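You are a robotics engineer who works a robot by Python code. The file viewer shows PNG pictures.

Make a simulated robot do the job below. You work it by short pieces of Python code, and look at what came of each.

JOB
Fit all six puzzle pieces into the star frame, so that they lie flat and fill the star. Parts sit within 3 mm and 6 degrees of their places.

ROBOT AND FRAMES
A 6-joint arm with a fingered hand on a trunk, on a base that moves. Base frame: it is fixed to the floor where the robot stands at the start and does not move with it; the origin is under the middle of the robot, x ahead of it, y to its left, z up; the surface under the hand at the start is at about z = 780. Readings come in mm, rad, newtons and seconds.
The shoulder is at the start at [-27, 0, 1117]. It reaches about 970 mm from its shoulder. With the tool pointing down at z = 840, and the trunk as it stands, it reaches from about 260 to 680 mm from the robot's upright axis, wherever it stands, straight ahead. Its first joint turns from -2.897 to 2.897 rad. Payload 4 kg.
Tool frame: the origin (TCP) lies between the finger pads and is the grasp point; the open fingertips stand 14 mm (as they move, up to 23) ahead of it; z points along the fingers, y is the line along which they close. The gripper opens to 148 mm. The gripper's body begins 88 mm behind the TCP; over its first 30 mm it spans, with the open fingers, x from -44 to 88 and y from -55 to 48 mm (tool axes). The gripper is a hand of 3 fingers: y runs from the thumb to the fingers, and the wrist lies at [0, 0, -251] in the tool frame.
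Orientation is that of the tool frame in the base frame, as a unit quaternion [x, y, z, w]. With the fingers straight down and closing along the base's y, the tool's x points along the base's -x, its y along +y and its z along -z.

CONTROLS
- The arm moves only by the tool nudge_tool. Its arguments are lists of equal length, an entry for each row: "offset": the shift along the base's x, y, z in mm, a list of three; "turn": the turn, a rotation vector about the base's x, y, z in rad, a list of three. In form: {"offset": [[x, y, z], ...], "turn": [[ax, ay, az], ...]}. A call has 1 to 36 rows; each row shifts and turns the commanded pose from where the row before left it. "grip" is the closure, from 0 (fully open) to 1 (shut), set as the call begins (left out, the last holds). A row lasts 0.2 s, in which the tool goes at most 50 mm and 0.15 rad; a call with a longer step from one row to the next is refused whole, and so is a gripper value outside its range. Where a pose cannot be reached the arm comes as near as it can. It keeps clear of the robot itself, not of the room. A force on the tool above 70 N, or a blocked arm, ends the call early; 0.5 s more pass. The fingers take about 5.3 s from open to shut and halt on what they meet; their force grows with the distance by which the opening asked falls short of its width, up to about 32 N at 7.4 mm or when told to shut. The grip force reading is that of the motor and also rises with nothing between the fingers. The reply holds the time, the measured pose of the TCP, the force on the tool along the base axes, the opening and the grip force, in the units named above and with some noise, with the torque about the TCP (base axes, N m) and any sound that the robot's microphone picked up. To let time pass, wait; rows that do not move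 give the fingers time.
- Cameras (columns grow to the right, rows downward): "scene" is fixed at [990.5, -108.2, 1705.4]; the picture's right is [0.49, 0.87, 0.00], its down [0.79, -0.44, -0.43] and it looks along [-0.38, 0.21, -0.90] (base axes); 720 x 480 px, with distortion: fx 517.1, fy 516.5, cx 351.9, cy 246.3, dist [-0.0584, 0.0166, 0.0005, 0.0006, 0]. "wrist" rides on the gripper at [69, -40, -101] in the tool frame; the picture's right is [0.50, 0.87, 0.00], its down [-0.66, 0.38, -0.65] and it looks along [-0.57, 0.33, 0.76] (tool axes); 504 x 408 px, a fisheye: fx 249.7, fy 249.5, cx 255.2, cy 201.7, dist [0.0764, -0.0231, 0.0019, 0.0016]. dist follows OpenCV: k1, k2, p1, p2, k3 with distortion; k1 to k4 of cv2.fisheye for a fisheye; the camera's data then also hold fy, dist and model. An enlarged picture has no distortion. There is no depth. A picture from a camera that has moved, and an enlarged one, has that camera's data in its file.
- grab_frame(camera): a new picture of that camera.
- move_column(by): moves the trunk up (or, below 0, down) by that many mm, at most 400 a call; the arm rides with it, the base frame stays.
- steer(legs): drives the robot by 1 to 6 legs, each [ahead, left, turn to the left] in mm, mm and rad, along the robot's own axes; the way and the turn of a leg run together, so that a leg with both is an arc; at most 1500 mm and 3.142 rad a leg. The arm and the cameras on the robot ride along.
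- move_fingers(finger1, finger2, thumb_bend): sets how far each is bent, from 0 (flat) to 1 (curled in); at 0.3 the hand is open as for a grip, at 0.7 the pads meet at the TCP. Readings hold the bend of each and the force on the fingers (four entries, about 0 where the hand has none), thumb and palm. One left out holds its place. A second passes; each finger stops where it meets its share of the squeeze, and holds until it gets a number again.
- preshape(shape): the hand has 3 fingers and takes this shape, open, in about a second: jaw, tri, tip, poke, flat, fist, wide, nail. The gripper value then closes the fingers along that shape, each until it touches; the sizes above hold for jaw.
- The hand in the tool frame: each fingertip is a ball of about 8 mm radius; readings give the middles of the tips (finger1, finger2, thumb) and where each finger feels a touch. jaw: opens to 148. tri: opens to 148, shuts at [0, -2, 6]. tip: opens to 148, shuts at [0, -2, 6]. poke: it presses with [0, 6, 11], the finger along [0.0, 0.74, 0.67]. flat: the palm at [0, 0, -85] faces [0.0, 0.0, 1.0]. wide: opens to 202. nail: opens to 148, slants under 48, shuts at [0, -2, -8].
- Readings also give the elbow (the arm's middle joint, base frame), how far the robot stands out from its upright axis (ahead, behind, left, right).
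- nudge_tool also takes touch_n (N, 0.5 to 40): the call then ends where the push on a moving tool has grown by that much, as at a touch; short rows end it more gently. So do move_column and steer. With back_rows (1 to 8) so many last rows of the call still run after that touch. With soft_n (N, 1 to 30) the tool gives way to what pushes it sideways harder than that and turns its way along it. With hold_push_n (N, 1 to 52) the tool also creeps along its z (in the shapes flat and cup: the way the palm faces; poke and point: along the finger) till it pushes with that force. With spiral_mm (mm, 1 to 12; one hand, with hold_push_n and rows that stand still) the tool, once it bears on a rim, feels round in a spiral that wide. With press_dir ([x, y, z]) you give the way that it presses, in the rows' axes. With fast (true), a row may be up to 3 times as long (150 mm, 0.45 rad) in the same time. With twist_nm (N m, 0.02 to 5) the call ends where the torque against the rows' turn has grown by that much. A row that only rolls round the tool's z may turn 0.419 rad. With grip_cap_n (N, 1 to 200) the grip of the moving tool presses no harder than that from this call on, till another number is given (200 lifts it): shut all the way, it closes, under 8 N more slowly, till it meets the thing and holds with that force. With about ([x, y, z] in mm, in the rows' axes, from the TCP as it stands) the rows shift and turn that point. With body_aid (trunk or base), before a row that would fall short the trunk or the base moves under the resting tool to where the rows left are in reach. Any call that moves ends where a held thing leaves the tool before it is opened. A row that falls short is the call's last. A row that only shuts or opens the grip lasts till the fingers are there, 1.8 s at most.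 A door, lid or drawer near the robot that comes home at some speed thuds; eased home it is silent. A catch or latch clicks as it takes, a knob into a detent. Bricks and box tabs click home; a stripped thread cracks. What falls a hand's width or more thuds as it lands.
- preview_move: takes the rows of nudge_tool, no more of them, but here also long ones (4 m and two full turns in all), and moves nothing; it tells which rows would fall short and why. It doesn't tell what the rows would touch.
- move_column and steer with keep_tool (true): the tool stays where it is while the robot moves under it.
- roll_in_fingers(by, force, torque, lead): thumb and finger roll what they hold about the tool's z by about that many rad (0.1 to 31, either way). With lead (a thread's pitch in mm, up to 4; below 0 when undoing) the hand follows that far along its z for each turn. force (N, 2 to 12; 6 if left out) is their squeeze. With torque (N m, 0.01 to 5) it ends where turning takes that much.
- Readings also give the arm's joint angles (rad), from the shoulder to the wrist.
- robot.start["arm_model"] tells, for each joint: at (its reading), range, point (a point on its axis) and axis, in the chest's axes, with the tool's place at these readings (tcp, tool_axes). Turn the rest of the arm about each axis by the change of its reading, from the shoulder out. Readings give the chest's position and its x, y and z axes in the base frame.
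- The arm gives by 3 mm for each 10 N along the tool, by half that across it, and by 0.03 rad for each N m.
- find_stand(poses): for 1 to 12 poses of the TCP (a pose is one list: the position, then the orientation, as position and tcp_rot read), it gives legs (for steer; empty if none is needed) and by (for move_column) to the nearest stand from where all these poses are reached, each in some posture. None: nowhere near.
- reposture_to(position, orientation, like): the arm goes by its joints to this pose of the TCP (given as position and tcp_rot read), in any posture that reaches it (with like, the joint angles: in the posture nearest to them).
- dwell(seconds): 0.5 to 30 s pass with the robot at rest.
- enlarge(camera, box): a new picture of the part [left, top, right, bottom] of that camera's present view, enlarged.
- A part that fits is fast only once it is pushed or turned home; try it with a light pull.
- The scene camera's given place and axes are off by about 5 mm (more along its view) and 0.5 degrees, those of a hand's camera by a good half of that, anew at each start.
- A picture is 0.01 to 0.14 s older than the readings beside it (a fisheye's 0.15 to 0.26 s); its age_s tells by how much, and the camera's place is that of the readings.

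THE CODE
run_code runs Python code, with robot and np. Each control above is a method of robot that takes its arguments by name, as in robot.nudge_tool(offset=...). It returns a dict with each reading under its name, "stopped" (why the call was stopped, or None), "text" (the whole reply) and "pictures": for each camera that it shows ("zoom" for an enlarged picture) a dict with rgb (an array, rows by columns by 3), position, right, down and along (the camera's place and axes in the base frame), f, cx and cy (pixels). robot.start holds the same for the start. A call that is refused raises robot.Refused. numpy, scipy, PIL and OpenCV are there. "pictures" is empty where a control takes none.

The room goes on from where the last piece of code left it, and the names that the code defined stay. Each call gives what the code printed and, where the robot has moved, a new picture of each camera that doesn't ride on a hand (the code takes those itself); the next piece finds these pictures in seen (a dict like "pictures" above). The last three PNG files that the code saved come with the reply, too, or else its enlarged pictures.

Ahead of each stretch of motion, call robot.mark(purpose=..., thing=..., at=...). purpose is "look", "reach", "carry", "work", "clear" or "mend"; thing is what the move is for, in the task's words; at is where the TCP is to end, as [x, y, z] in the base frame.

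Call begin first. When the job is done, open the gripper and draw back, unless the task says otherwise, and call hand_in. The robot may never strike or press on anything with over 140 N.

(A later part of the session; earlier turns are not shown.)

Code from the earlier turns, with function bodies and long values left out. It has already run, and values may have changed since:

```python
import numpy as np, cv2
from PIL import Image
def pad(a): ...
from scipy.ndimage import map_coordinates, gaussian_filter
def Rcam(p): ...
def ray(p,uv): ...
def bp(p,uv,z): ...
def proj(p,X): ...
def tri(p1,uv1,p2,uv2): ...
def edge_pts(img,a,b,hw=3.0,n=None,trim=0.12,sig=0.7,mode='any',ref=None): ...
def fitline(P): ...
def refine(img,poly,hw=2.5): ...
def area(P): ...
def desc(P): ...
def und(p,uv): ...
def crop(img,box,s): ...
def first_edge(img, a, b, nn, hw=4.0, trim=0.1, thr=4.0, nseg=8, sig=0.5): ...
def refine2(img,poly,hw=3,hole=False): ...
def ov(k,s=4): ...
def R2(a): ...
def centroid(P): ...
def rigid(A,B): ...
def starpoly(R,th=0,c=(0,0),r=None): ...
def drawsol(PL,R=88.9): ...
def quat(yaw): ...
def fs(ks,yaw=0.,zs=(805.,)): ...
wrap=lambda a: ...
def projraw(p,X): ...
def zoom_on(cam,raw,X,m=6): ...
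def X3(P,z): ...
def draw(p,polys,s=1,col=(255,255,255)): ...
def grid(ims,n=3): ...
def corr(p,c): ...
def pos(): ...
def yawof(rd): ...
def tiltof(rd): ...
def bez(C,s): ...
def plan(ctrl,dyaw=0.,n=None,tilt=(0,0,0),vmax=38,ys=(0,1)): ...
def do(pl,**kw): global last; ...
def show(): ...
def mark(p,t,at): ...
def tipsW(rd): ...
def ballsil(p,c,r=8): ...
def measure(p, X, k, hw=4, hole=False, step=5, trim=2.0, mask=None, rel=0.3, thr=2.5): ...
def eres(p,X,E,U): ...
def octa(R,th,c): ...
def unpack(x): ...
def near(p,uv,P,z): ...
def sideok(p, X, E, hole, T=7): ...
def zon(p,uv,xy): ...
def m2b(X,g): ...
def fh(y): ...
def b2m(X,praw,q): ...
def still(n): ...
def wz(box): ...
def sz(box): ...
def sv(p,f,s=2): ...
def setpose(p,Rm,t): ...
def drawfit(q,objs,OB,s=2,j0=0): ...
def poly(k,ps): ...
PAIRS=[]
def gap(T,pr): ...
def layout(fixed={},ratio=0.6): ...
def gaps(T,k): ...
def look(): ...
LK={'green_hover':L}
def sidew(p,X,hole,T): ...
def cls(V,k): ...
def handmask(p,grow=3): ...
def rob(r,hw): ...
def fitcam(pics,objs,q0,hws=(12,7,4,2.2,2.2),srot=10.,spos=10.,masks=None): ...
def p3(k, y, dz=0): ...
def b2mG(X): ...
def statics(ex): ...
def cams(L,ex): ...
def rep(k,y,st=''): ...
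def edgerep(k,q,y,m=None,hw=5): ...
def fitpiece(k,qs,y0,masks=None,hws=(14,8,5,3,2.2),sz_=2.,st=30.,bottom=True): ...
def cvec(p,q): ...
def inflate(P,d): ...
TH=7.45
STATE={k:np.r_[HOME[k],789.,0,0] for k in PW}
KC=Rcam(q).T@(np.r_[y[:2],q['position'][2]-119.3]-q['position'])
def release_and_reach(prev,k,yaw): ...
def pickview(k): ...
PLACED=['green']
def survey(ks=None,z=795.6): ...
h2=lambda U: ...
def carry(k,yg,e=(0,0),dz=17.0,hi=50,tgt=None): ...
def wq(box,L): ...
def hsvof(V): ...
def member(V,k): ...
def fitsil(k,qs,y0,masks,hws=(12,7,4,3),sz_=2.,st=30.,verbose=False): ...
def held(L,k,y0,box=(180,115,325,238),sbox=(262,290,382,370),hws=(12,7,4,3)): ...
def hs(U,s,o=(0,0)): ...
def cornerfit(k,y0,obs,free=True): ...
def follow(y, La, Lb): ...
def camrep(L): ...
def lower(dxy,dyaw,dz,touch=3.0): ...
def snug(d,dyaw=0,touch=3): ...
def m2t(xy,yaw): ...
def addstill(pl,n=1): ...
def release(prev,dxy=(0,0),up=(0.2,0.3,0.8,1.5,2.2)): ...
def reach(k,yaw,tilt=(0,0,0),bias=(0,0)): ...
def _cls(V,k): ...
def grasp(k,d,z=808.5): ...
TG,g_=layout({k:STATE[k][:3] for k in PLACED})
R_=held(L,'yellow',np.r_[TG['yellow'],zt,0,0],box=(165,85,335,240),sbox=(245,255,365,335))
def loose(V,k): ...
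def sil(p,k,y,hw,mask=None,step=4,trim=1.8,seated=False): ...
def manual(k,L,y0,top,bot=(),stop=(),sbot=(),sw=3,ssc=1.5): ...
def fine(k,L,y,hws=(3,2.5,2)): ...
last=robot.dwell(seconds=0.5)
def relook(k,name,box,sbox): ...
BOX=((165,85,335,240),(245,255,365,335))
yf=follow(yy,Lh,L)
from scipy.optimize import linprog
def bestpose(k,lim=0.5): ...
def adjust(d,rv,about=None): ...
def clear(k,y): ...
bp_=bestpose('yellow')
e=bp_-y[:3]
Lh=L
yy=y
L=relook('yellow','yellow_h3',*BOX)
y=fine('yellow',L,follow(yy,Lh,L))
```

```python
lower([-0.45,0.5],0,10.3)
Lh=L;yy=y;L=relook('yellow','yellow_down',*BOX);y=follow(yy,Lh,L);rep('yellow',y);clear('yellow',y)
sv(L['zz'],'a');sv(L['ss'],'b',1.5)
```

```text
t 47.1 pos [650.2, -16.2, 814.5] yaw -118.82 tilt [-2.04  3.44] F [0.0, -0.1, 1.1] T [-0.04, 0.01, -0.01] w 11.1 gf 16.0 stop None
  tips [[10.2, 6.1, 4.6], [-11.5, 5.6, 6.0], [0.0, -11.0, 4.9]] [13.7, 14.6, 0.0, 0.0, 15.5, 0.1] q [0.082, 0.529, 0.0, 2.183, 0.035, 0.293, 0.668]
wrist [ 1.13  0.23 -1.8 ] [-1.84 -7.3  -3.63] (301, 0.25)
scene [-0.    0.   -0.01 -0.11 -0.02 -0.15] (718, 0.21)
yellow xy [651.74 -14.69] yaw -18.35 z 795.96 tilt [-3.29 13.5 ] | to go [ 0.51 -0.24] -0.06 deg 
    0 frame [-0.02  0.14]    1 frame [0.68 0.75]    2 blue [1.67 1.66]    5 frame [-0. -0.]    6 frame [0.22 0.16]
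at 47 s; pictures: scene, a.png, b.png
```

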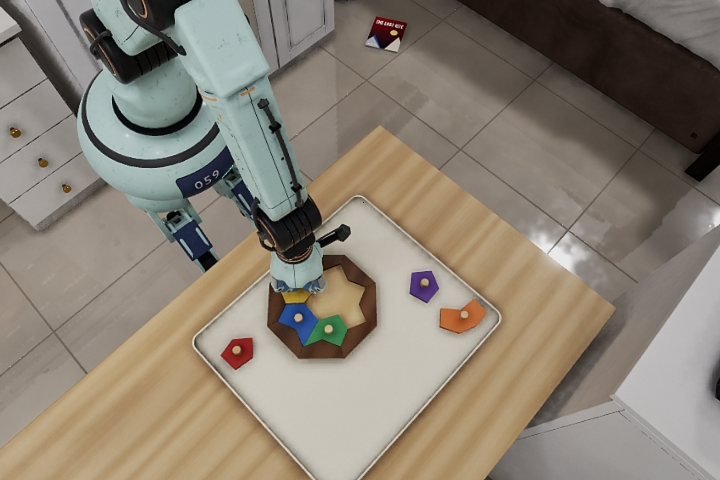

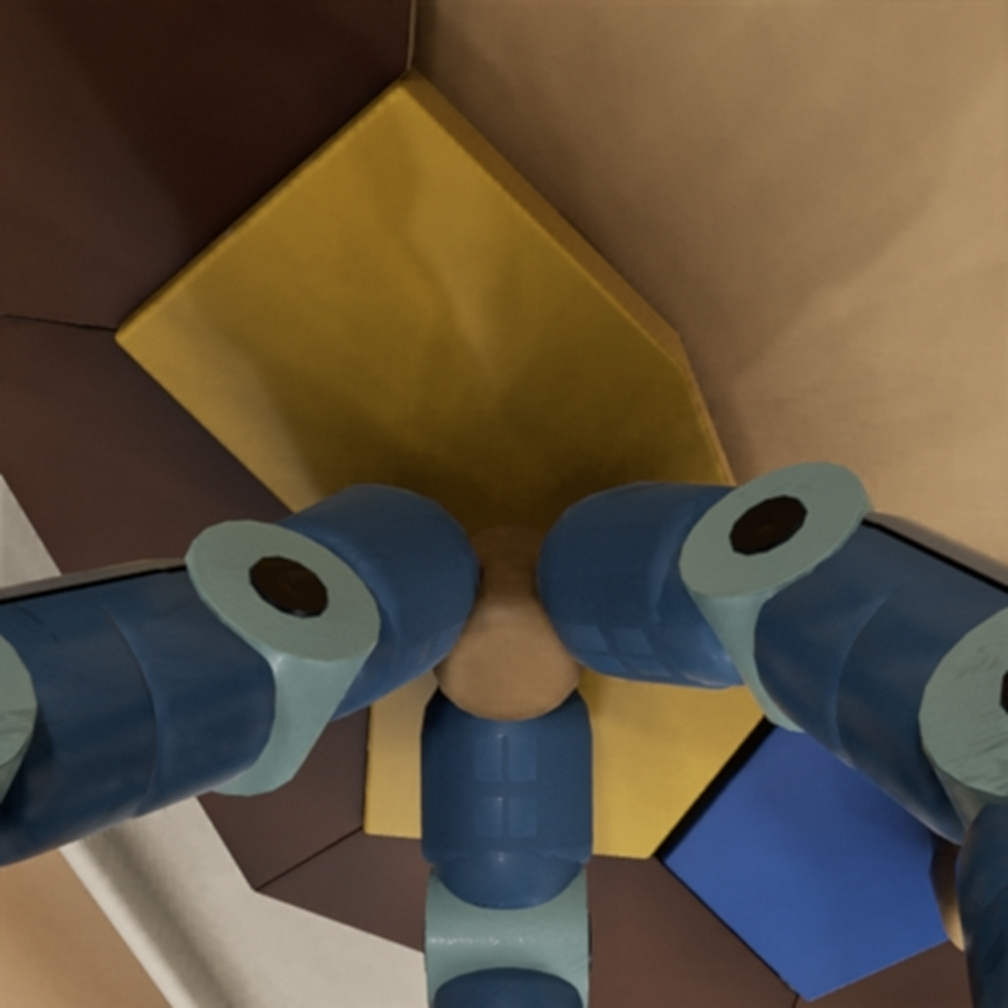

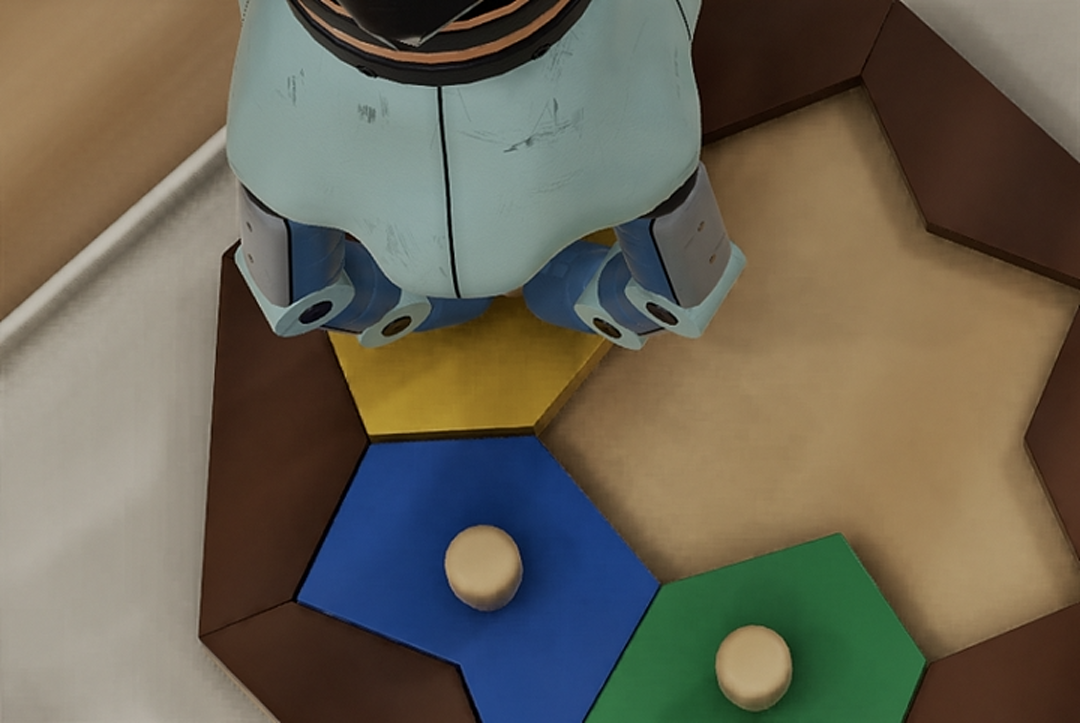

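```python
STATE['yellow']=np.r_[y[:3],795.8,0,0];PLACED.append('yellow')
q=L['qw'][0];KC2=Rcam(q).T@(np.r_[y[:2],q['position'][2]-119.3]-q['position']);print(KC,KC2,q['position'][2]-795.8);KC=(KC+KC2)/2
release('yellow',up=(0,0,0.3,1,2));reach('orange',-118.8,bias=(-1.5,-2.5))
qs=survey(z=795.8);d=pickview('orange');sv(qs[0],'b',1.5)
```

```text
[ -3.9  -17.36 142.8 ] [ -2.92 -17.98 142.67] 120.05998027386738
t 49.1 pos [651.6, -16.6, 818.7] yaw -118.82 tilt [-2.04  3.44] F [-0.1, -0.3, -0.4] T [-0.01, 0.0, -0.04] w 27.8 gf 0.0 stop None
  tips [[18.5, 11.7, 5.8], [-17.9, 10.9, 6.4], [0.2, -20.8, 6.3]] [0.0, 0.0, 0.0, 0.0, 0.0, 0.1] q [0.084, 0.524, 0.0, 2.183, 0.035, 0.298, 0.667]
every row is in reach
t 52.2 pos [847.7, 216.0, 830.4] yaw -118.82 tilt [-4.77  4.15] F [-0.6, -0.2, 0.2] T [0.0, 0.04, 0.01] w 27.8 gf 0.2 stop None
  tips [[18.2, 11.2, 5.9], [-17.9, 10.9, 6.4], [0.2, -20.8, 6.3]] [0.1, 0.0, 0.1, 0.1, 0.1, 0.0] q [-0.204, 0.993, 0.0, 1.033, -0.035, 0.984, 1.005]
scene [ 0.   -0.04  0.08] (337, 0.08)
green xy [754.52 -12.57] yaw 62.77 z 795.80 tilt [0.02 0.01] | to go [-0.01  0.06] -0.07 deg (212, 0.12)
blue xy [709.52 -50.41] yaw -131.39 z 795.80 tilt [-0.02 -0.07] | to go [-0.08  0.01] 0.01 deg (236, 0.27)
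yellow xy [651.57 -14.83] yaw -18.42 z 795.80 tilt [-0.07 -0.17] | to go [ 0.68 -0.1 ] 0.01 deg (255, 0.22)
green    0 frame [0.48 0.74]    1 frame [0.38 0.55]    4 blue [0.31 0.53]    5 frame [0.21 0.33]
blue    0 yellow [1.74 1.79]    1 frame [1.3  1.31]    2 frame [0.2 0.3]    3 frame [0.92 0.96]    4 green [0.54 0.32]
yellow    0 frame [-0.08  0.04]    1 frame [0.58 0.6 ]    2 blue [1.79 1.74]    5 frame [0.08 0.03]    6 frame [0.16 0.05]
[ 1.66 -0.48  1.87] [-1.77 -0.19 -0.37] (220, 0.14)
to go [ -0.17   1.13 -24.79]
at 52 s; pictures: scene, a.png, b.png
```

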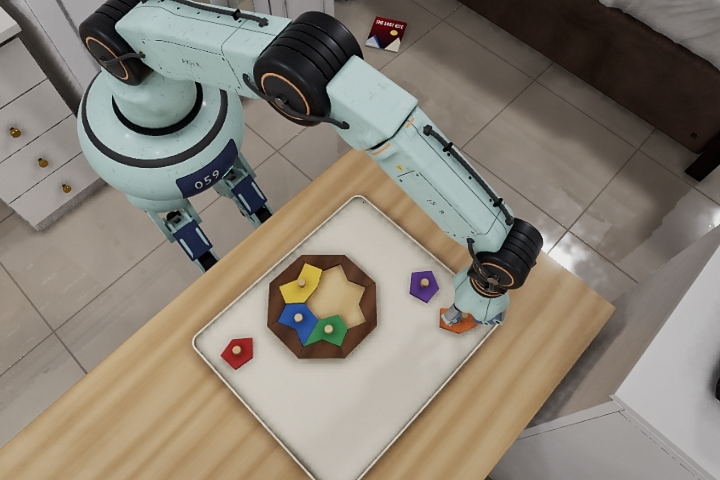

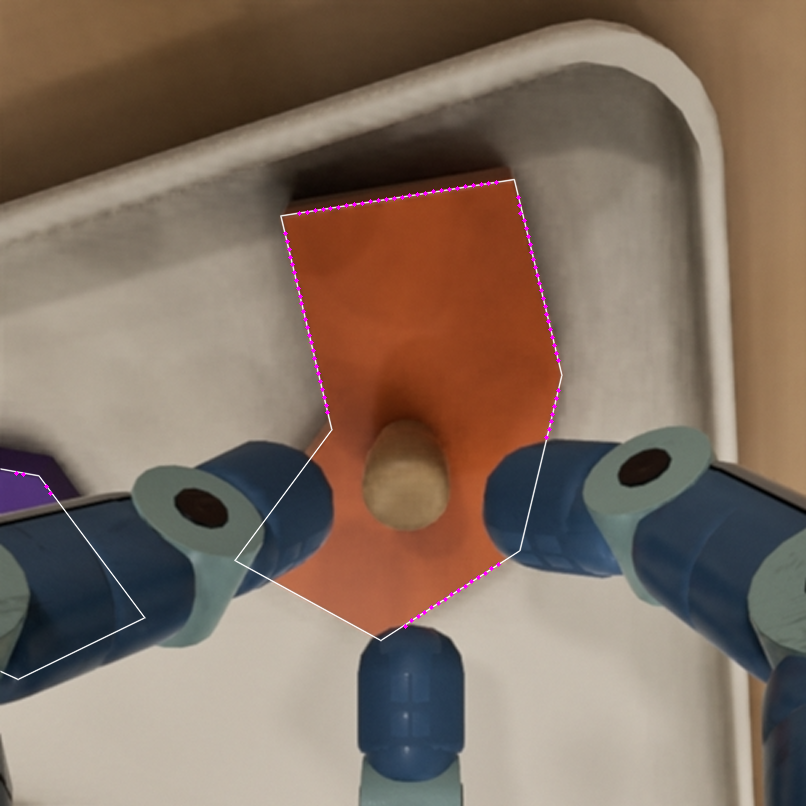

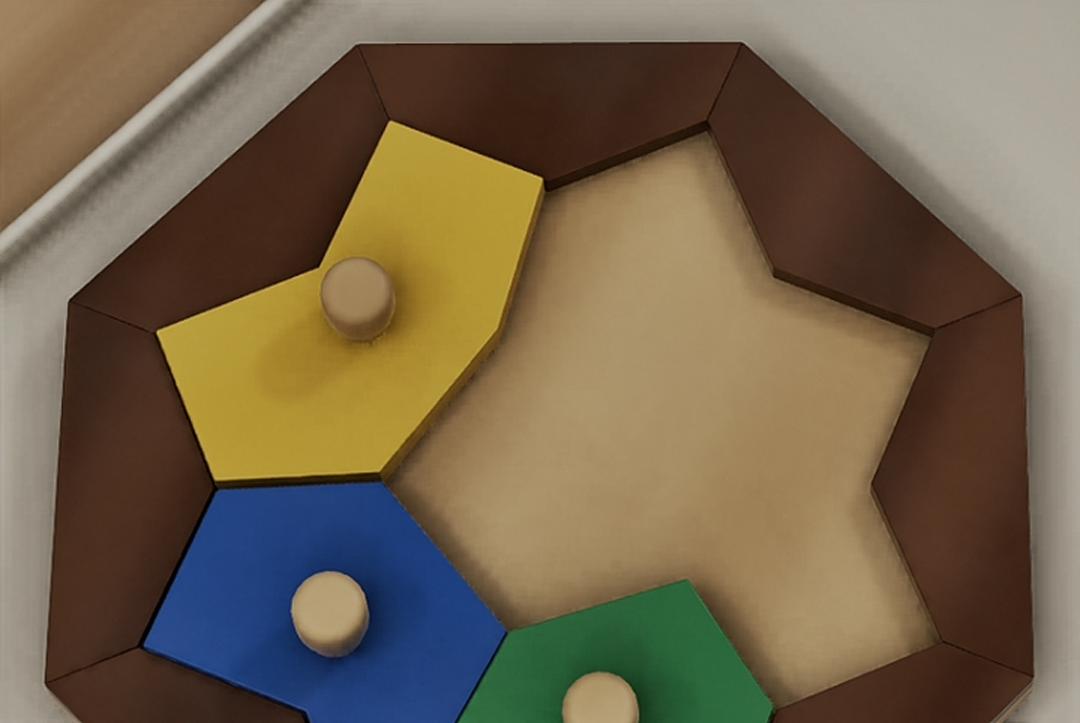

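```python
grasp('orange',d,pos()[2]+d[2]+2.4);print(last['touch'])
```

```text
t 53.6 pos [847.7, 215.8, 807.0] yaw -118.82 tilt [-2.04  3.44] F [1.0, 0.0, 1.1] T [0.03, 0.01, 0.0] w 27.8 gf 0.0 stop None
  tips [[18.2, 11.2, 5.9], [-17.9, 10.9, 6.4], [0.2, -20.8, 6.3]] [0.0, 0.1, 0.0, 0.1, 0.0, 0.0] q [-0.206, 1.033, 0.0, 1.018, -0.035, 0.958, 1.007]
t 55.0 pos [847.6, 215.8, 807.0] yaw -118.82 tilt [-2.04  3.44] F [0.5, 0.6, -0.2] T [-0.03, -0.01, -0.01] w 11.0 gf 11.2 stop None
  tips [[11.3, 5.6, 4.8], [-9.8, 5.8, 5.9], [-0.3, -13.0, 4.6]] [9.8, 10.4, 0.0, 0.0, 10.4, 0.0] q [-0.206, 1.033, 0.0, 1.019, -0.035, 0.956, 1.007]
at [ 0.07  1.24 -0.24] [2.53 0.1  0.76] (159, 0.15)
gripped [0.94 1.43 1.53 0.   0.12 0.02] (81, 0.35)
h 121.20696045135605
[[6.9, 3.1, 5.4], [-6.1, 3.0, 5.9], [0.0, -8.4, 5.6]]
at 55 s; pictures: scene, a.png
```

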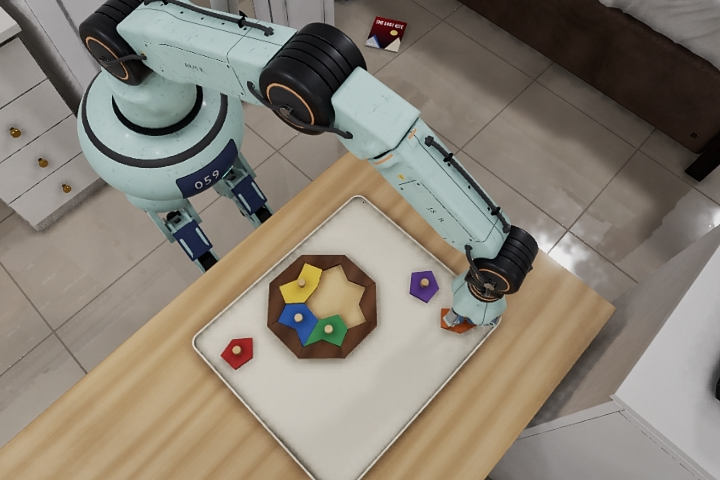

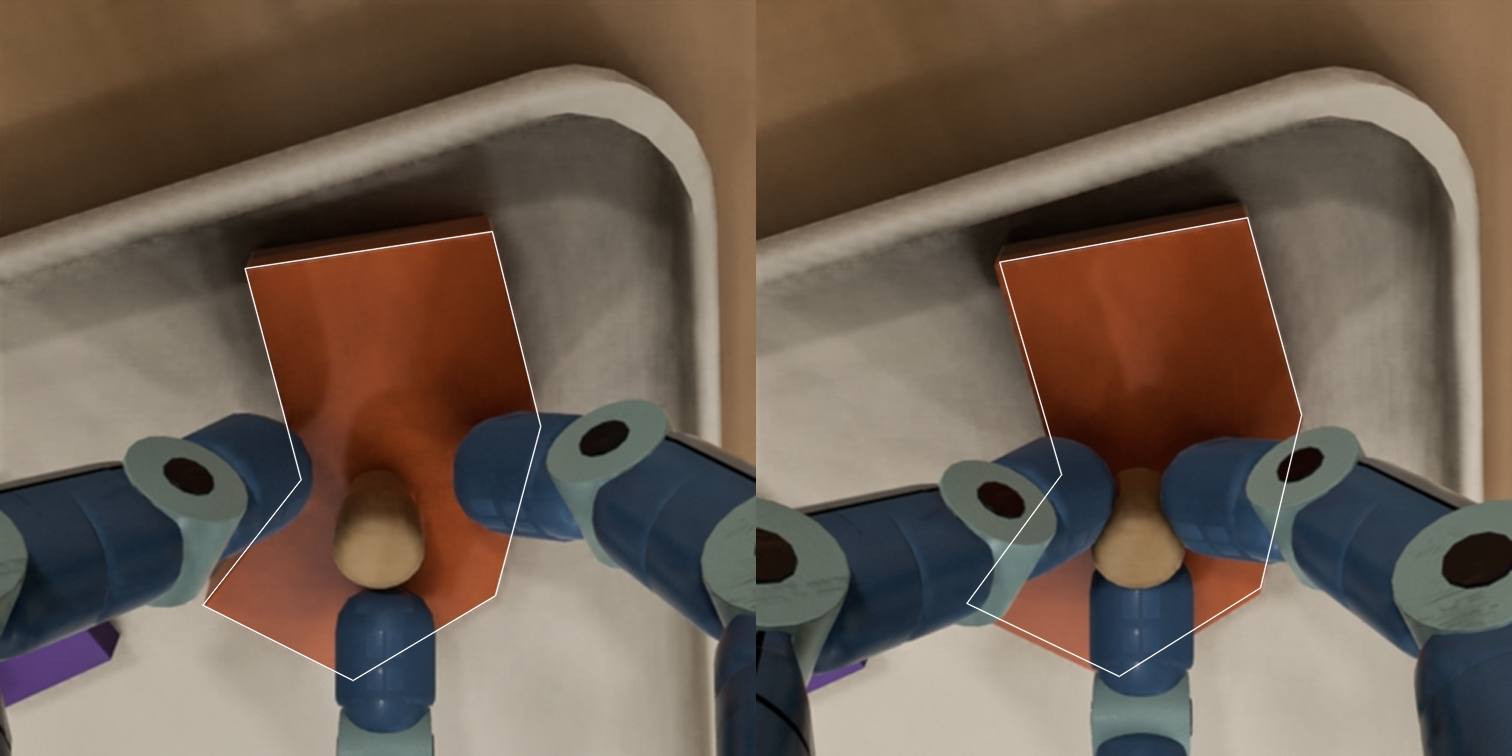

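```python
_plan=plan
def carry2(*a,**kw):
    global plan
    plan=lambda *x,**y:addstill(_plan(*x,**y),2)
    try:carry(*a,**kw)
    finally:plan=_plan
TG,g_=layout({k:STATE[k][:3] for k in PLACED});print(g_);gaps(TG,'orange');bp_=bestpose('orange')
carry2('orange',LK['orange_at']['y'],(0,0),dz=17.0,tgt=bp_)
BOX=((165,90,335,245),(290,250,410,330))
L=relook('orange','orange_hover',*BOX);camrep(L);zt=L['qw'][0]['position'][2]-119.3
y,OB,st=fitpiece('orange',[L['qw'][0]],follow(LK['orange_at']['y']+[0,0,0,1.5,0,0],LK['orange_at'],L),[L['mk'][0]],sz_=1,st=3);rep('orange',y,st)
y=fine('orange',L,y,hws=(5,3,2));clear('orange',y);print((bp_-y[:3])*[1,1,57.3])
```

```text
1.0712418301853575
    0 red [1.05 1.03]    1 purple [1.17 1.13]    2 green [1.02 0.86]    3 frame [0.64 0.64]    4 frame [0.53 0.59]    5 frame [0.64 0.69]    6 frame [0.6  0.68]
best [-0.2  -0.37  0.25  0.69]
every row is in reach 25
knob clearance 24.0
t 60.2 pos [725.6, 45.7, 824.8] yaw 134.97 tilt [-0.  0.] F [0.1, -1.5, 0.0] T [0.02, -0.01, -0.02] w 11.0 gf 11.0 stop None
  tips [[11.3, 5.6, 4.8], [-9.8, 5.8, 5.9], [-0.1, -12.1, 6.1]] [9.3, 10.8, 0.0, 0.0, 10.7, 0.0] q [-0.012, 0.62, 0.0, 1.888, -0.002, 0.49, 2.653]
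wrist [ 2.16 -0.57 -1.83] [-2.8  -2.97 -2.53] (538, 0.35)
scene [ 0.    0.   -0.01 -0.07 -0.06 -0.2 ] (748, 0.21)
0 16 [(0, 27, 1.1), (1, 10, 0.3), (2, 1, 1.9), (6, 10, -0.1)]
0 8 [(1, 44, -0.0), (2, 11, 0.1)]
0 6 [(1, 29, -0.6), (2, 23, 1.4), (3, 26, -0.1)]
0 7 [(4, 15, -0.3), (5, 1, 0.6)]
1 16 [(0, 19, -1.8), (1, 5, 0.4), (6, 5, -0.3), (9, 1, 1.6), (10, 8, 0.8), (11, 13, 0.7), (13, 15, 0.2), (14, 17, -1.2)]
1 8 [(1, 22, 0.0), (2, 7, -0.1), (3, 12, -0.4), (4, 2, -1.0), (5, 15, -1.3), (7, 30, -0.1)]
1 6 [(0, 16, 0.6), (2, 12, 0.9), (3, 14, -0.3), (4, 29, -0.5)]
1 6 [(0, 5, 2.0), (1, 13, 0.0), (2, 7, 0.6), (3, 15, -0.3), (4, 29, -0.6)]
1 7 [(0, 1, -0.2), (1, 7, 0.0), (2, 7, 0.5), (4, 8, 0.2), (5, 7, 0.3)]
orange xy [728.1   47.56] yaw -105.86 z 808.13 tilt [ 3.32 -2.09] | to go [-0.48  0.32] 0.43 deg (128, 0.13, array([0.07, 0.07, 0.  , 0.22, 2.95, 2.69]))
    [(0, 0, 't', 12, 0.0), (0, 2, 't', 38, -0.0), (0, 3, 'b', 46, -0.2), (0, 4, 't', 33, 0.0), (0, 6, 't', 15, -0.0), (1, 0, 't', 3, -0.8), (1, 3, 'b', 14, 0.2), (1, 6, 't', 4, 0.0)]
orange xy [728.13  47.5 ] yaw -105.74 z 807.80 tilt [-13.56 -16.1 ] | to go [-0.51  0.38] 0.32 deg [0.1  0.08 0.15 0.2  5.53 4.29]
    2 green [0.47 0.13]    3 frame [ 0.09 -0.11]    4 frame [1.18 1.03]    5 frame [0.42 0.28]    6 frame [1.44 1.32]
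[-0.71  0.01  0.6 ]
at 60 s; pictures: scene, a.png, b.png
```

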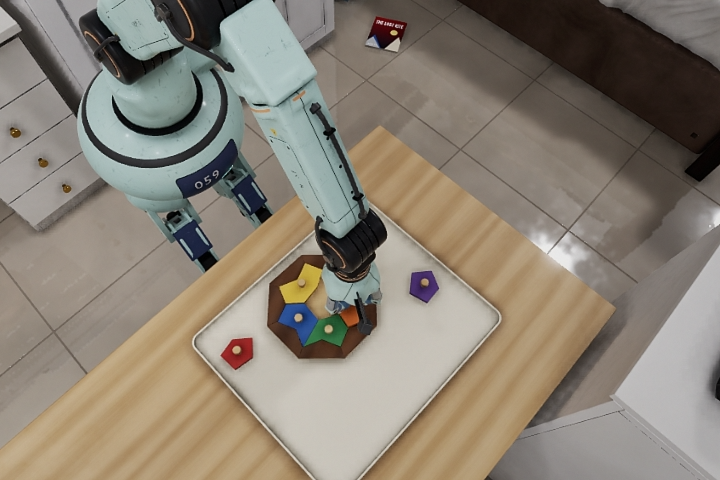

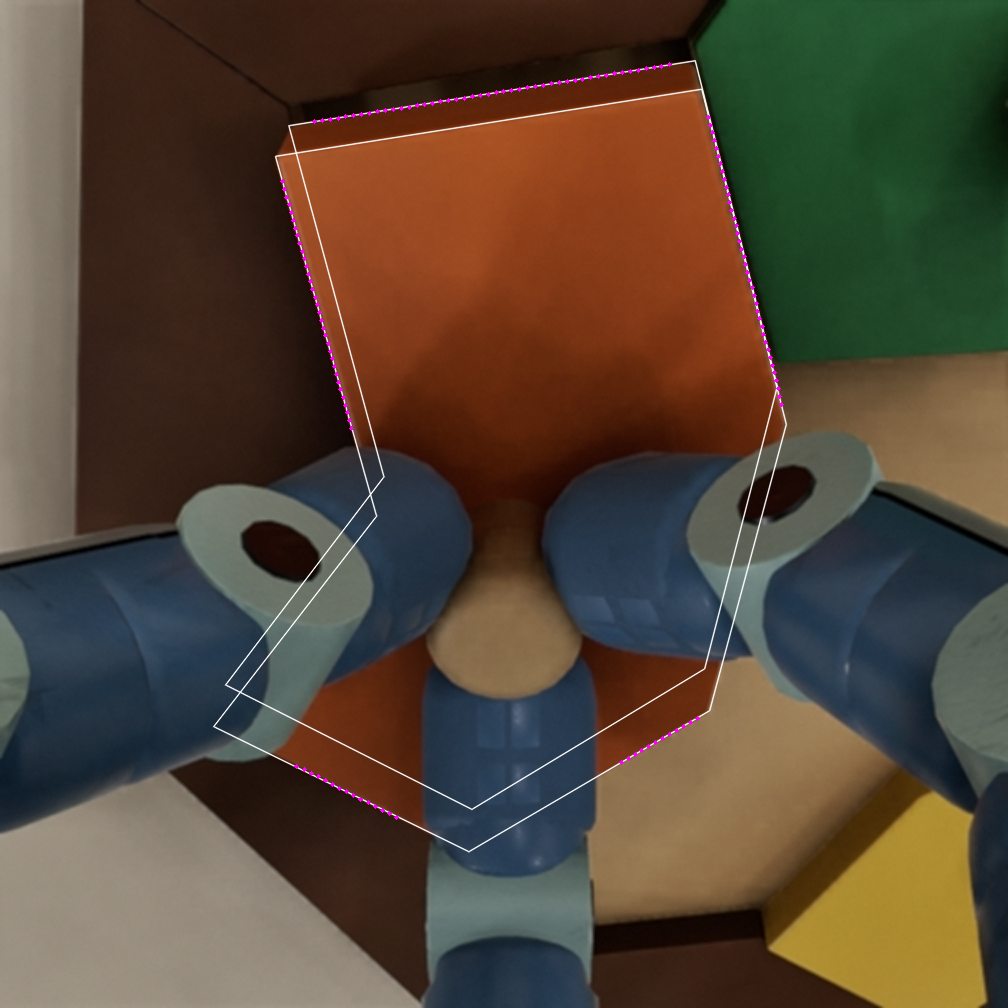

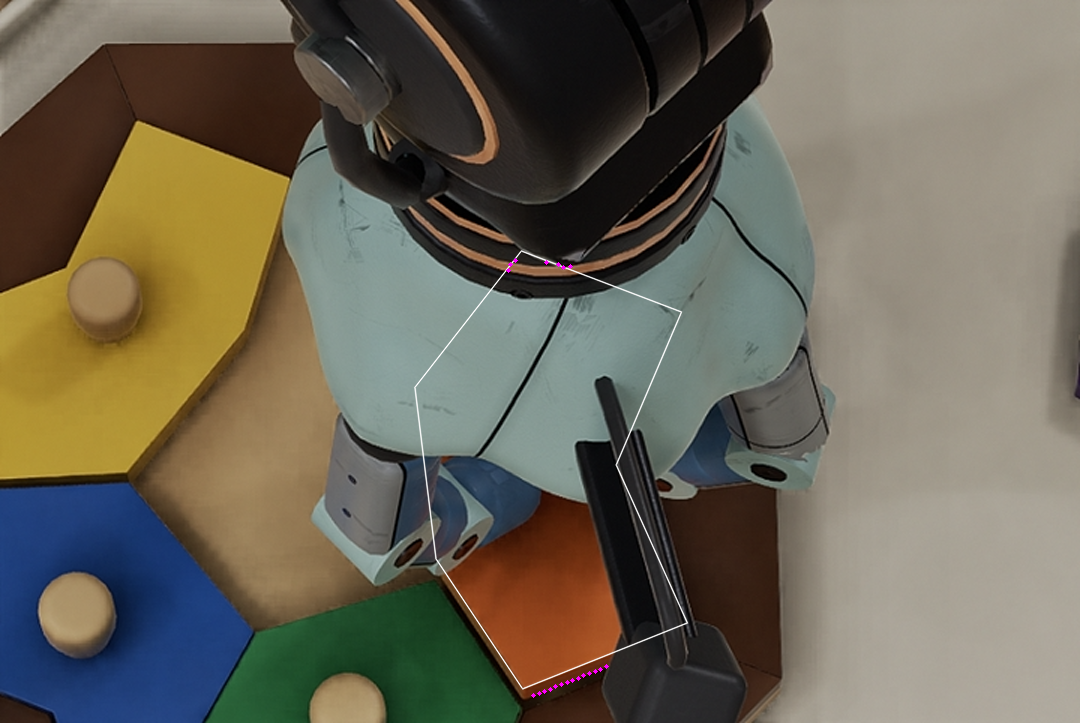

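```python
_measure=measure
def measure(p,X,k,hw=4,hole=False,**kw):
    E,U=_measure(p,X,k,hw,hole=hole,**kw)
    if hole and len(E):
        bad=[(14-pr[3])%16 for pr in PAIRS if pr[0] in PLACED and pr[2]=='frame'];ok=~np.isin(E,bad);E,U=E[ok],U[ok]
    return E,U
Lh=L;yy=y;L=relook('orange','orange_hover',*BOX);camrep(L);y=fine('orange',L,follow(yy,Lh,L));e=bp_-np.r_[centroid(p3('orange',y,-TH)[:,:2]),y[2]];print(e*[1,1,57.3])
assert np.abs(e[:2]).max()<1.5
adjust([e[0]*.8,e[1]*.8,804.6-y[3]],[0,0,e[2]*.9])
Lh=L;yy=y;L=relook('orange','orange_h2',*BOX);y=fine('orange',L,follow(yy,Lh,L));clear('orange',y);print((bp_-y[:3])*[1,1,57.3])
```

```text
wrist [ 2.34 -0.05 -1.94] [-3.19 -0.23 -0.21] (444, 0.25)
scene [ 0.    0.   -0.   -0.04  0.01  0.12] (606, 0.13)
0 16 [(1, 22, 1.5), (6, 11, 0.0)]
0 8 [(1, 44, 0.0), (2, 13, -0.0)]
0 6 [(1, 29, -0.3), (2, 21, 1.8), (3, 25, 0.0)]
0 7 [(4, 15, -0.3), (5, 1, 0.8)]
1 16 [(1, 3, 0.8), (6, 5, -0.3)]
1 8 [(1, 22, 0.1), (2, 8, -0.1), (3, 12, -0.3), (4, 2, -0.5), (5, 15, -0.7), (7, 30, -0.1)]
1 6 [(0, 16, 0.4), (2, 12, 1.1), (3, 14, -0.3), (4, 29, -0.4)]
1 6 [(0, 1, 2.1), (1, 13, 0.4), (2, 7, 0.6), (3, 15, -0.0), (4, 29, -0.7)]
1 7 [(0, 1, 0.2), (1, 7, 0.3), (2, 7, 0.2), (4, 8, 0.2), (5, 7, 0.4)]
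    [(0, 0, 't', 11, -0.0), (0, 2, 't', 38, -0.0), (0, 3, 'b', 46, -0.1), (0, 4, 't', 33, -0.0), (0, 6, 't', 15, 0.0), (1, 3, 'b', 14, 0.1)]
orange xy [728.13  47.61] yaw -105.70 z 807.68 tilt [-17.05 -15.01] | to go [-0.51  0.27] 0.28 deg [0.11 0.09 0.19 0.22 5.87 4.42]
[-0.82  0.03  0.56]
t 61.1 pos [723.3, 46.6, 823.5] yaw 134.97 tilt [-0.  0.] F [-0.9, 0.0, 0.4] T [-0.04, 0.02, -0.02] w 10.9 gf 11.2 stop None
  tips [[11.3, 5.6, 4.8], [-9.8, 5.8, 5.9], [-0.1, -12.1, 6.1]] [8.9, 10.4, 0.0, 0.0, 10.6, 0.0] q [-0.014, 0.625, 0.0, 1.892, -0.002, 0.483, 2.655]
wrist [ 0.73 -0.51 -1.89] [ 0.79  0.6  -2.37] (466, 0.25)
scene [-0.    0.    0.   -0.02 -0.01 -0.05] (621, 0.13)
    [(0, 0, 't', 11, -0.0), (0, 2, 't', 38, -0.0), (0, 3, 'b', 46, -0.3), (0, 4, 't', 33, -0.1), (0, 6, 't', 14, 0.1), (1, 3, 'b', 14, 0.5), (1, 6, 't', 3, -1.5)]
orange xy [726.92  48.29] yaw -105.14 z 804.71 tilt [ 0.51 -7.36] | to go [ 0.7  -0.41] -0.28 deg [0.11 0.09 0.2  0.22 5.99 4.53]
    2 green [1.51 1.51]    3 frame [1.22 1.39]    4 frame [-0.02  0.21]    5 frame [0.91 1.14]    6 frame [-0.2   0.06]
[ 0.5  -0.78  0.  ]
at 61 s; pictures: scene, a.png, b.png
```

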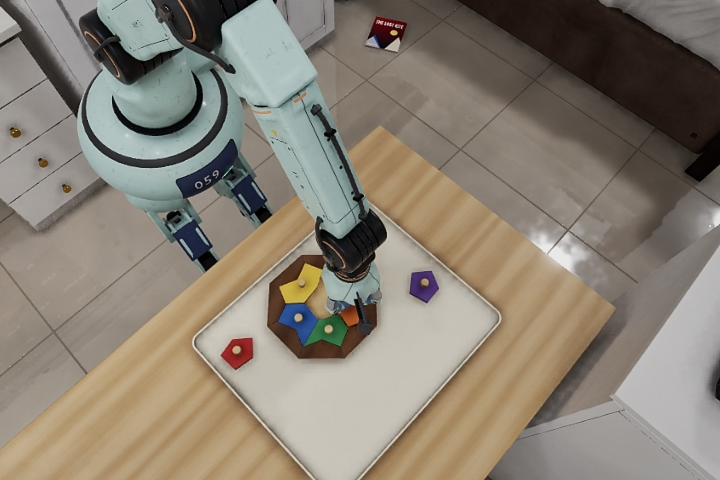

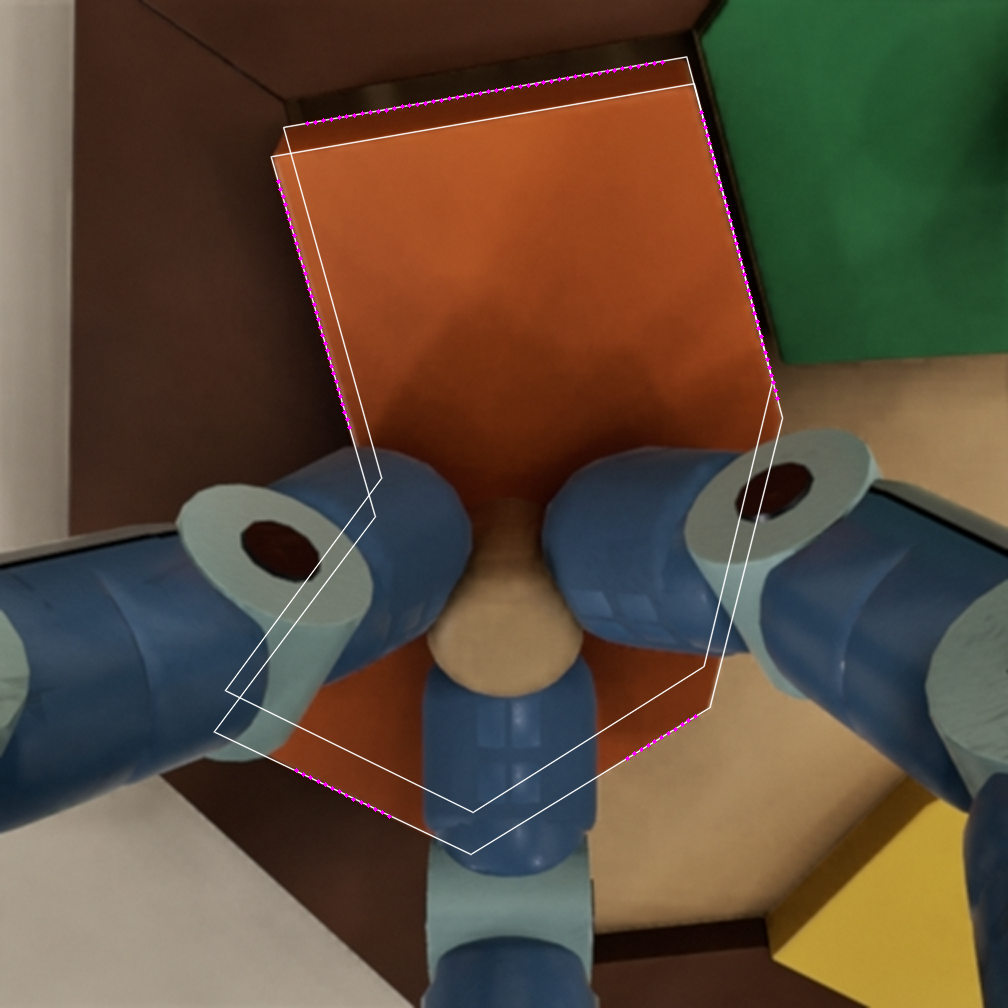

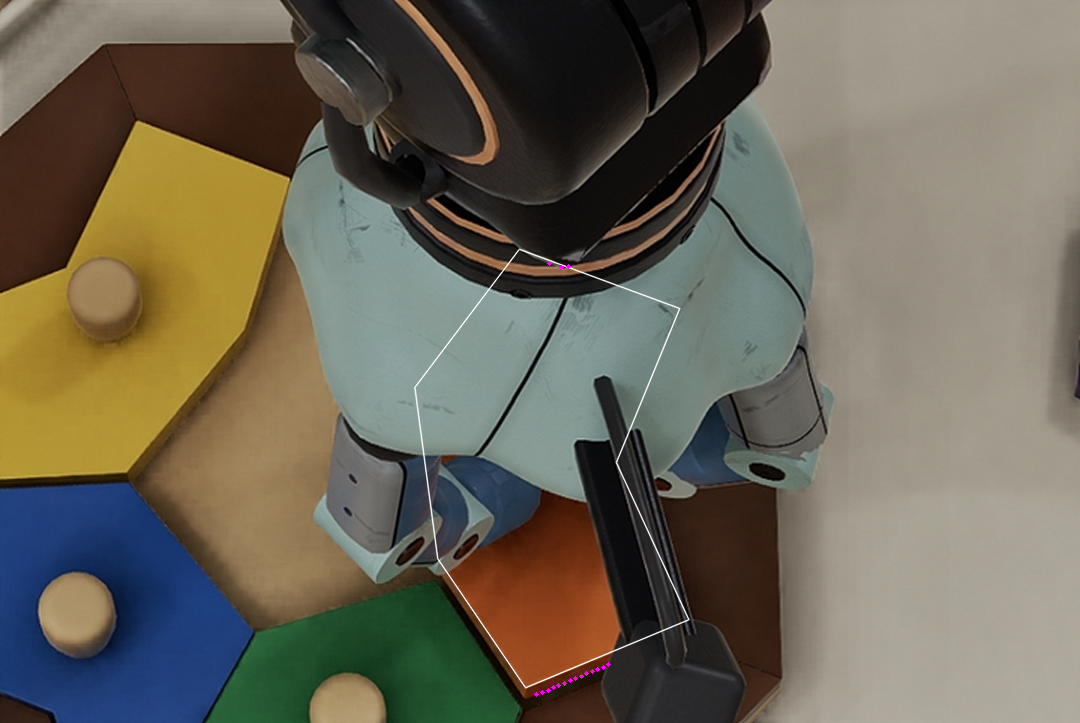

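```python
lower([0.35,-0.25],0,9.6)
Lh=L;yy=y;L=relook('orange','orange_down',*BOX);y=follow(yy,Lh,L);rep('orange',y);clear('orange',y)
sv(L['zz'],'a');sv(L['ss'],'b',1.5)
```

```text
t 62.9 pos [724.1, 47.2, 815.0] yaw 134.97 tilt [ 1.08 -2.61] F [0.5, -0.8, 0.2] T [0.03, 0.0, 0.02] w 10.9 gf 10.9 stop stopped in row 7: the force on the tool changed by as much as was asked; the commanded pose now lies on the row's line, as far along as the tool got
  tips [[10.9, 7.1, 5.4], [-11.0, 6.2, 6.2], [0.5, -12.9, 5.3]] [8.9, 10.2, 0.0, 0.1, 10.4, 0.0] q [-0.012, 0.642, 0.0, 1.887, -0.002, 0.469, 2.651]
wrist [ 0.36 -0.09 -1.73] [-1.03 -2.28 -2.23] (412, 0.27)
scene [ 0.    0.   -0.   -0.09  0.04  0.5 ] (603, 0.15)
orange xy [727.76  47.23] yaw -105.16 z 796.62 tilt [ 0.65 -7.27] | to go [-0.13  0.65] -0.27 deg 
    2 green [0.39 0.38]    3 frame [0.28 0.44]    4 frame [0.96 1.18]    5 frame [0.92 1.14]    6 frame [1.16 1.41]
at 63 s; pictures: scene, a.png, b.png
```

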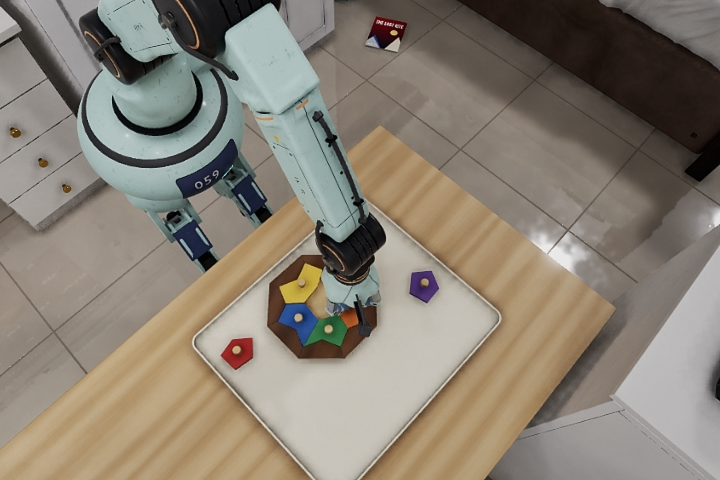

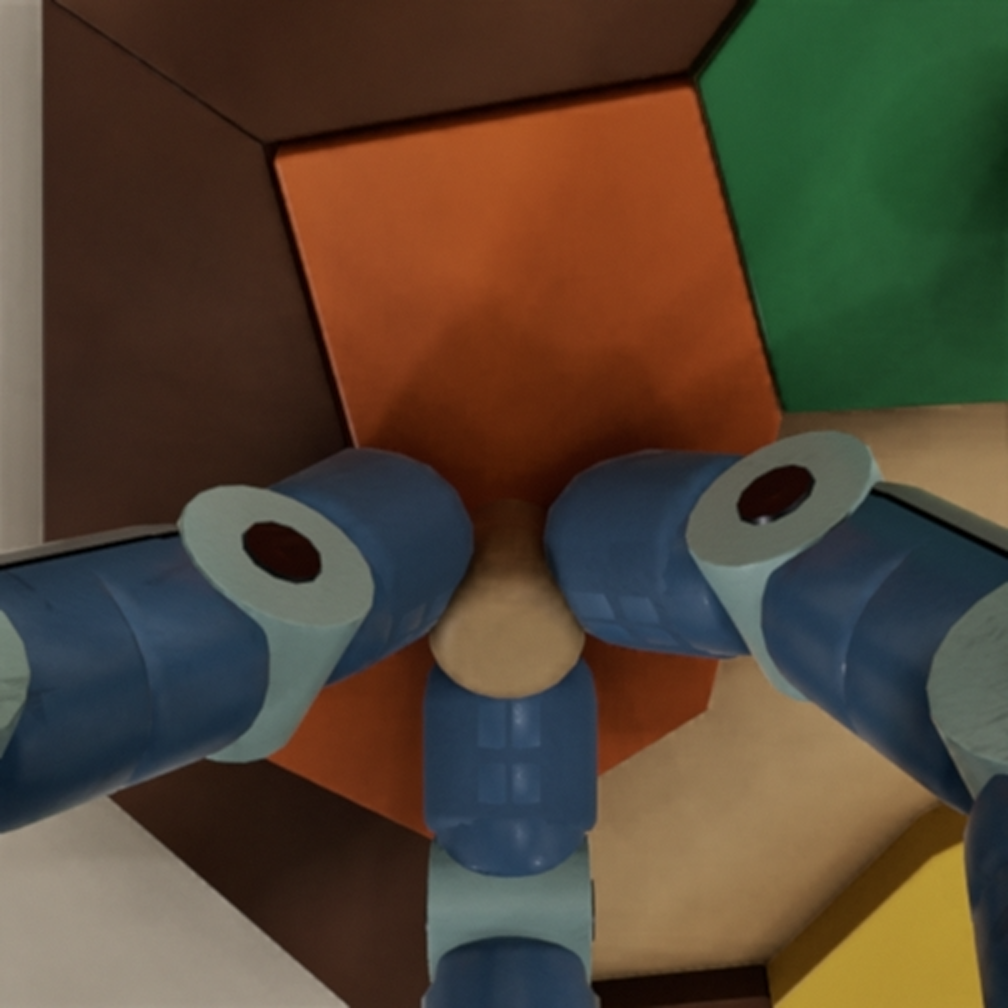

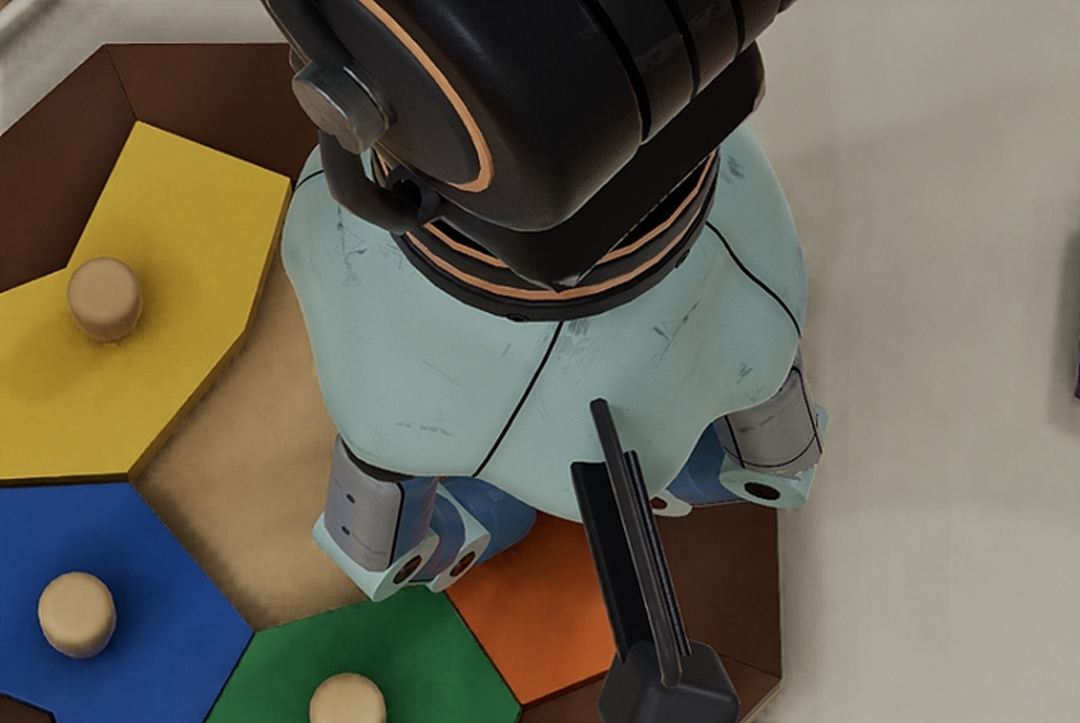

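```python
snug([0.35,0.6,-0.2])
L=relook('orange','orange_snug',*BOX);y=follow(yy,Lh,L);rep('orange',y)
y,OB,st=fitpiece('orange',[L['zz'],L['ss']],np.r_[y[:3],795.9,0,0],[handmask(L['zz']),None],hws=(5,3,2.2),sz_=.3,st=2);rep('orange',y,st[:2]);clear('orange',y)
sv(L['zz'],'a')
```

```text
t 63.7 pos [723.0, 46.9, 814.7] yaw 134.97 tilt [-0.  0.] F [-0.9, -0.5, 0.3] T [0.02, 0.03, 0.0] w 10.9 gf 11.0 stop None
  tips [[10.9, 7.1, 5.4], [-11.0, 6.2, 6.2], [0.5, -12.9, 5.3]] [8.9, 10.3, 0.1, 0.1, 10.3, 0.0] q [-0.014, 0.644, 0.0, 1.883, -0.002, 0.471, 2.653]
wrist [ 1.22 -0.31 -1.14] [-1.76 -0.5  -2.46] (390, 0.27)
scene [ 0.    0.   -0.   -0.06  0.02  0.3 ] (594, 0.14)
orange xy [728.1   47.88] yaw -105.13 z 796.74 tilt [ 1.45 -7.19] | to go [-0.48  0.  ] -0.29 deg 
orange xy [727.79  48.02] yaw -105.55 z 796.51 tilt [ 1.49 -1.14] | to go [-0.17 -0.14] 0.12 deg (166, 0.16)
    2 green [1.15 0.92]    3 frame [0.53 0.45]    4 frame [0.45 0.43]    5 frame [0.39 0.37]    6 frame [0.62 0.62]
at 64 s; pictures: scene, a.png
```

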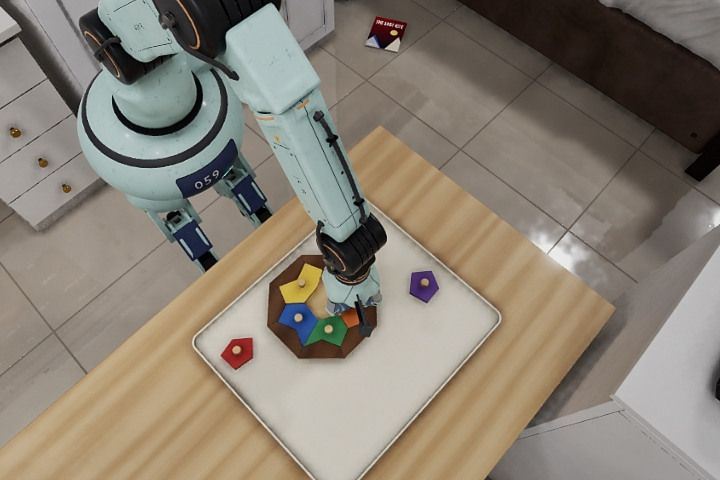

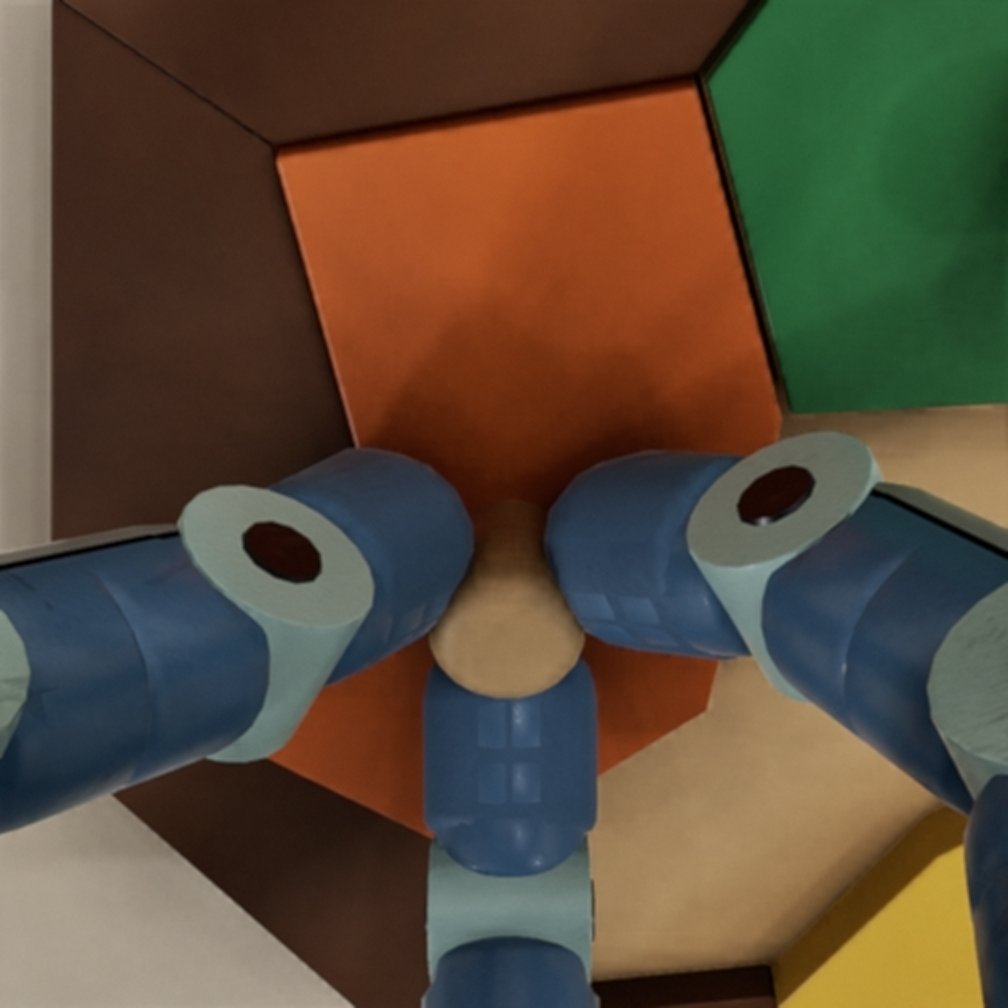

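```python
STATE['orange']=np.r_[y[:3],795.8,0,0];PLACED.append('orange')
release('orange',up=(0,0,0.3,1,2));reach('red',-180,bias=(0,-1.5))
qs=survey(z=795.8);d=pickview('red');sv(qs[0],'b',1.5)
```

```text
t 65.7 pos [723.0, 46.0, 816.3] yaw 134.97 tilt [-0.  0.] F [0.5, -0.4, 1.0] T [0.04, 0.01, 0.0] w 27.8 gf 0.0 stop None
  tips [[17.6, 11.0, 6.8], [-19.0, 11.0, 5.5], [0.6, -22.0, 6.2]] [0.0, 0.0, 0.0, 0.0, 0.0, 0.0] q [-0.014, 0.635, 0.0, 1.89, -0.002, 0.473, 2.653]
every row is in reach
t 68.3 pos [710.8, -171.9, 830.9] yaw 179.89 tilt [ 4. -0.] F [0.0, 0.2, 0.8] T [0.0, 0.01, -0.03] w 27.7 gf 0.0 stop None
  tips [[17.6, 11.0, 6.8], [-19.0, 11.0, 5.5], [0.6, -22.0, 6.2]] [0.0, 0.0, 0.0, 0.0, 0.0, 0.0] q [0.454, 0.579, 0.0, 1.986, 0.148, 0.456, 1.271]
scene [-0.   -0.03  0.12] (337, 0.07)
green xy [754.53 -12.49] yaw 62.73 z 795.80 tilt [0.03 0.03] | to go [-0.01 -0.08] 0.04 deg (199, 0.13)
blue xy [709.51 -50.43] yaw -131.38 z 795.80 tilt [-0.04 -0.07] | to go [0.02 0.01] -0.02 deg (236, 0.23)
yellow xy [651.58 -14.82] yaw -18.41 z 795.80 tilt [-0.07 -0.19] | to go [-0.01 -0.01] -0.02 deg (247, 0.22)
orange xy [727.65  48.48] yaw -106.07 z 795.80 tilt [-0.02 -0.05] | to go [-0.03 -0.6 ] 0.64 deg (273, 0.38)
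green    0 frame [0.54 0.77]    1 frame [0.33 0.48]    2 orange [0.97 1.47]    4 blue [0.4  0.56]    5 frame [0.25 0.33]
blue    0 yellow [1.73 1.78]    1 frame [1.27 1.3 ]    2 frame [0.19 0.3 ]    3 frame [0.91 0.96]    4 green [0.56 0.4 ]
yellow    0 frame [-0.07  0.05]    1 frame [0.58 0.62]    2 blue [1.78 1.73]    5 frame [0.07 0.03]    6 frame [0.15 0.05]
orange    2 green [1.47 0.98]    3 frame [0.94 0.53]    4 frame [0.41 0.05]    5 frame [ 0.18 -0.17]    6 frame [ 0.3  -0.02]
[1.6  1.52 1.55] [-3.11  1.08 -2.19] (195, 0.19)
to go [ -5.46  -2.69 -27.48]
at 68 s; pictures: scene, a.png, b.png
```

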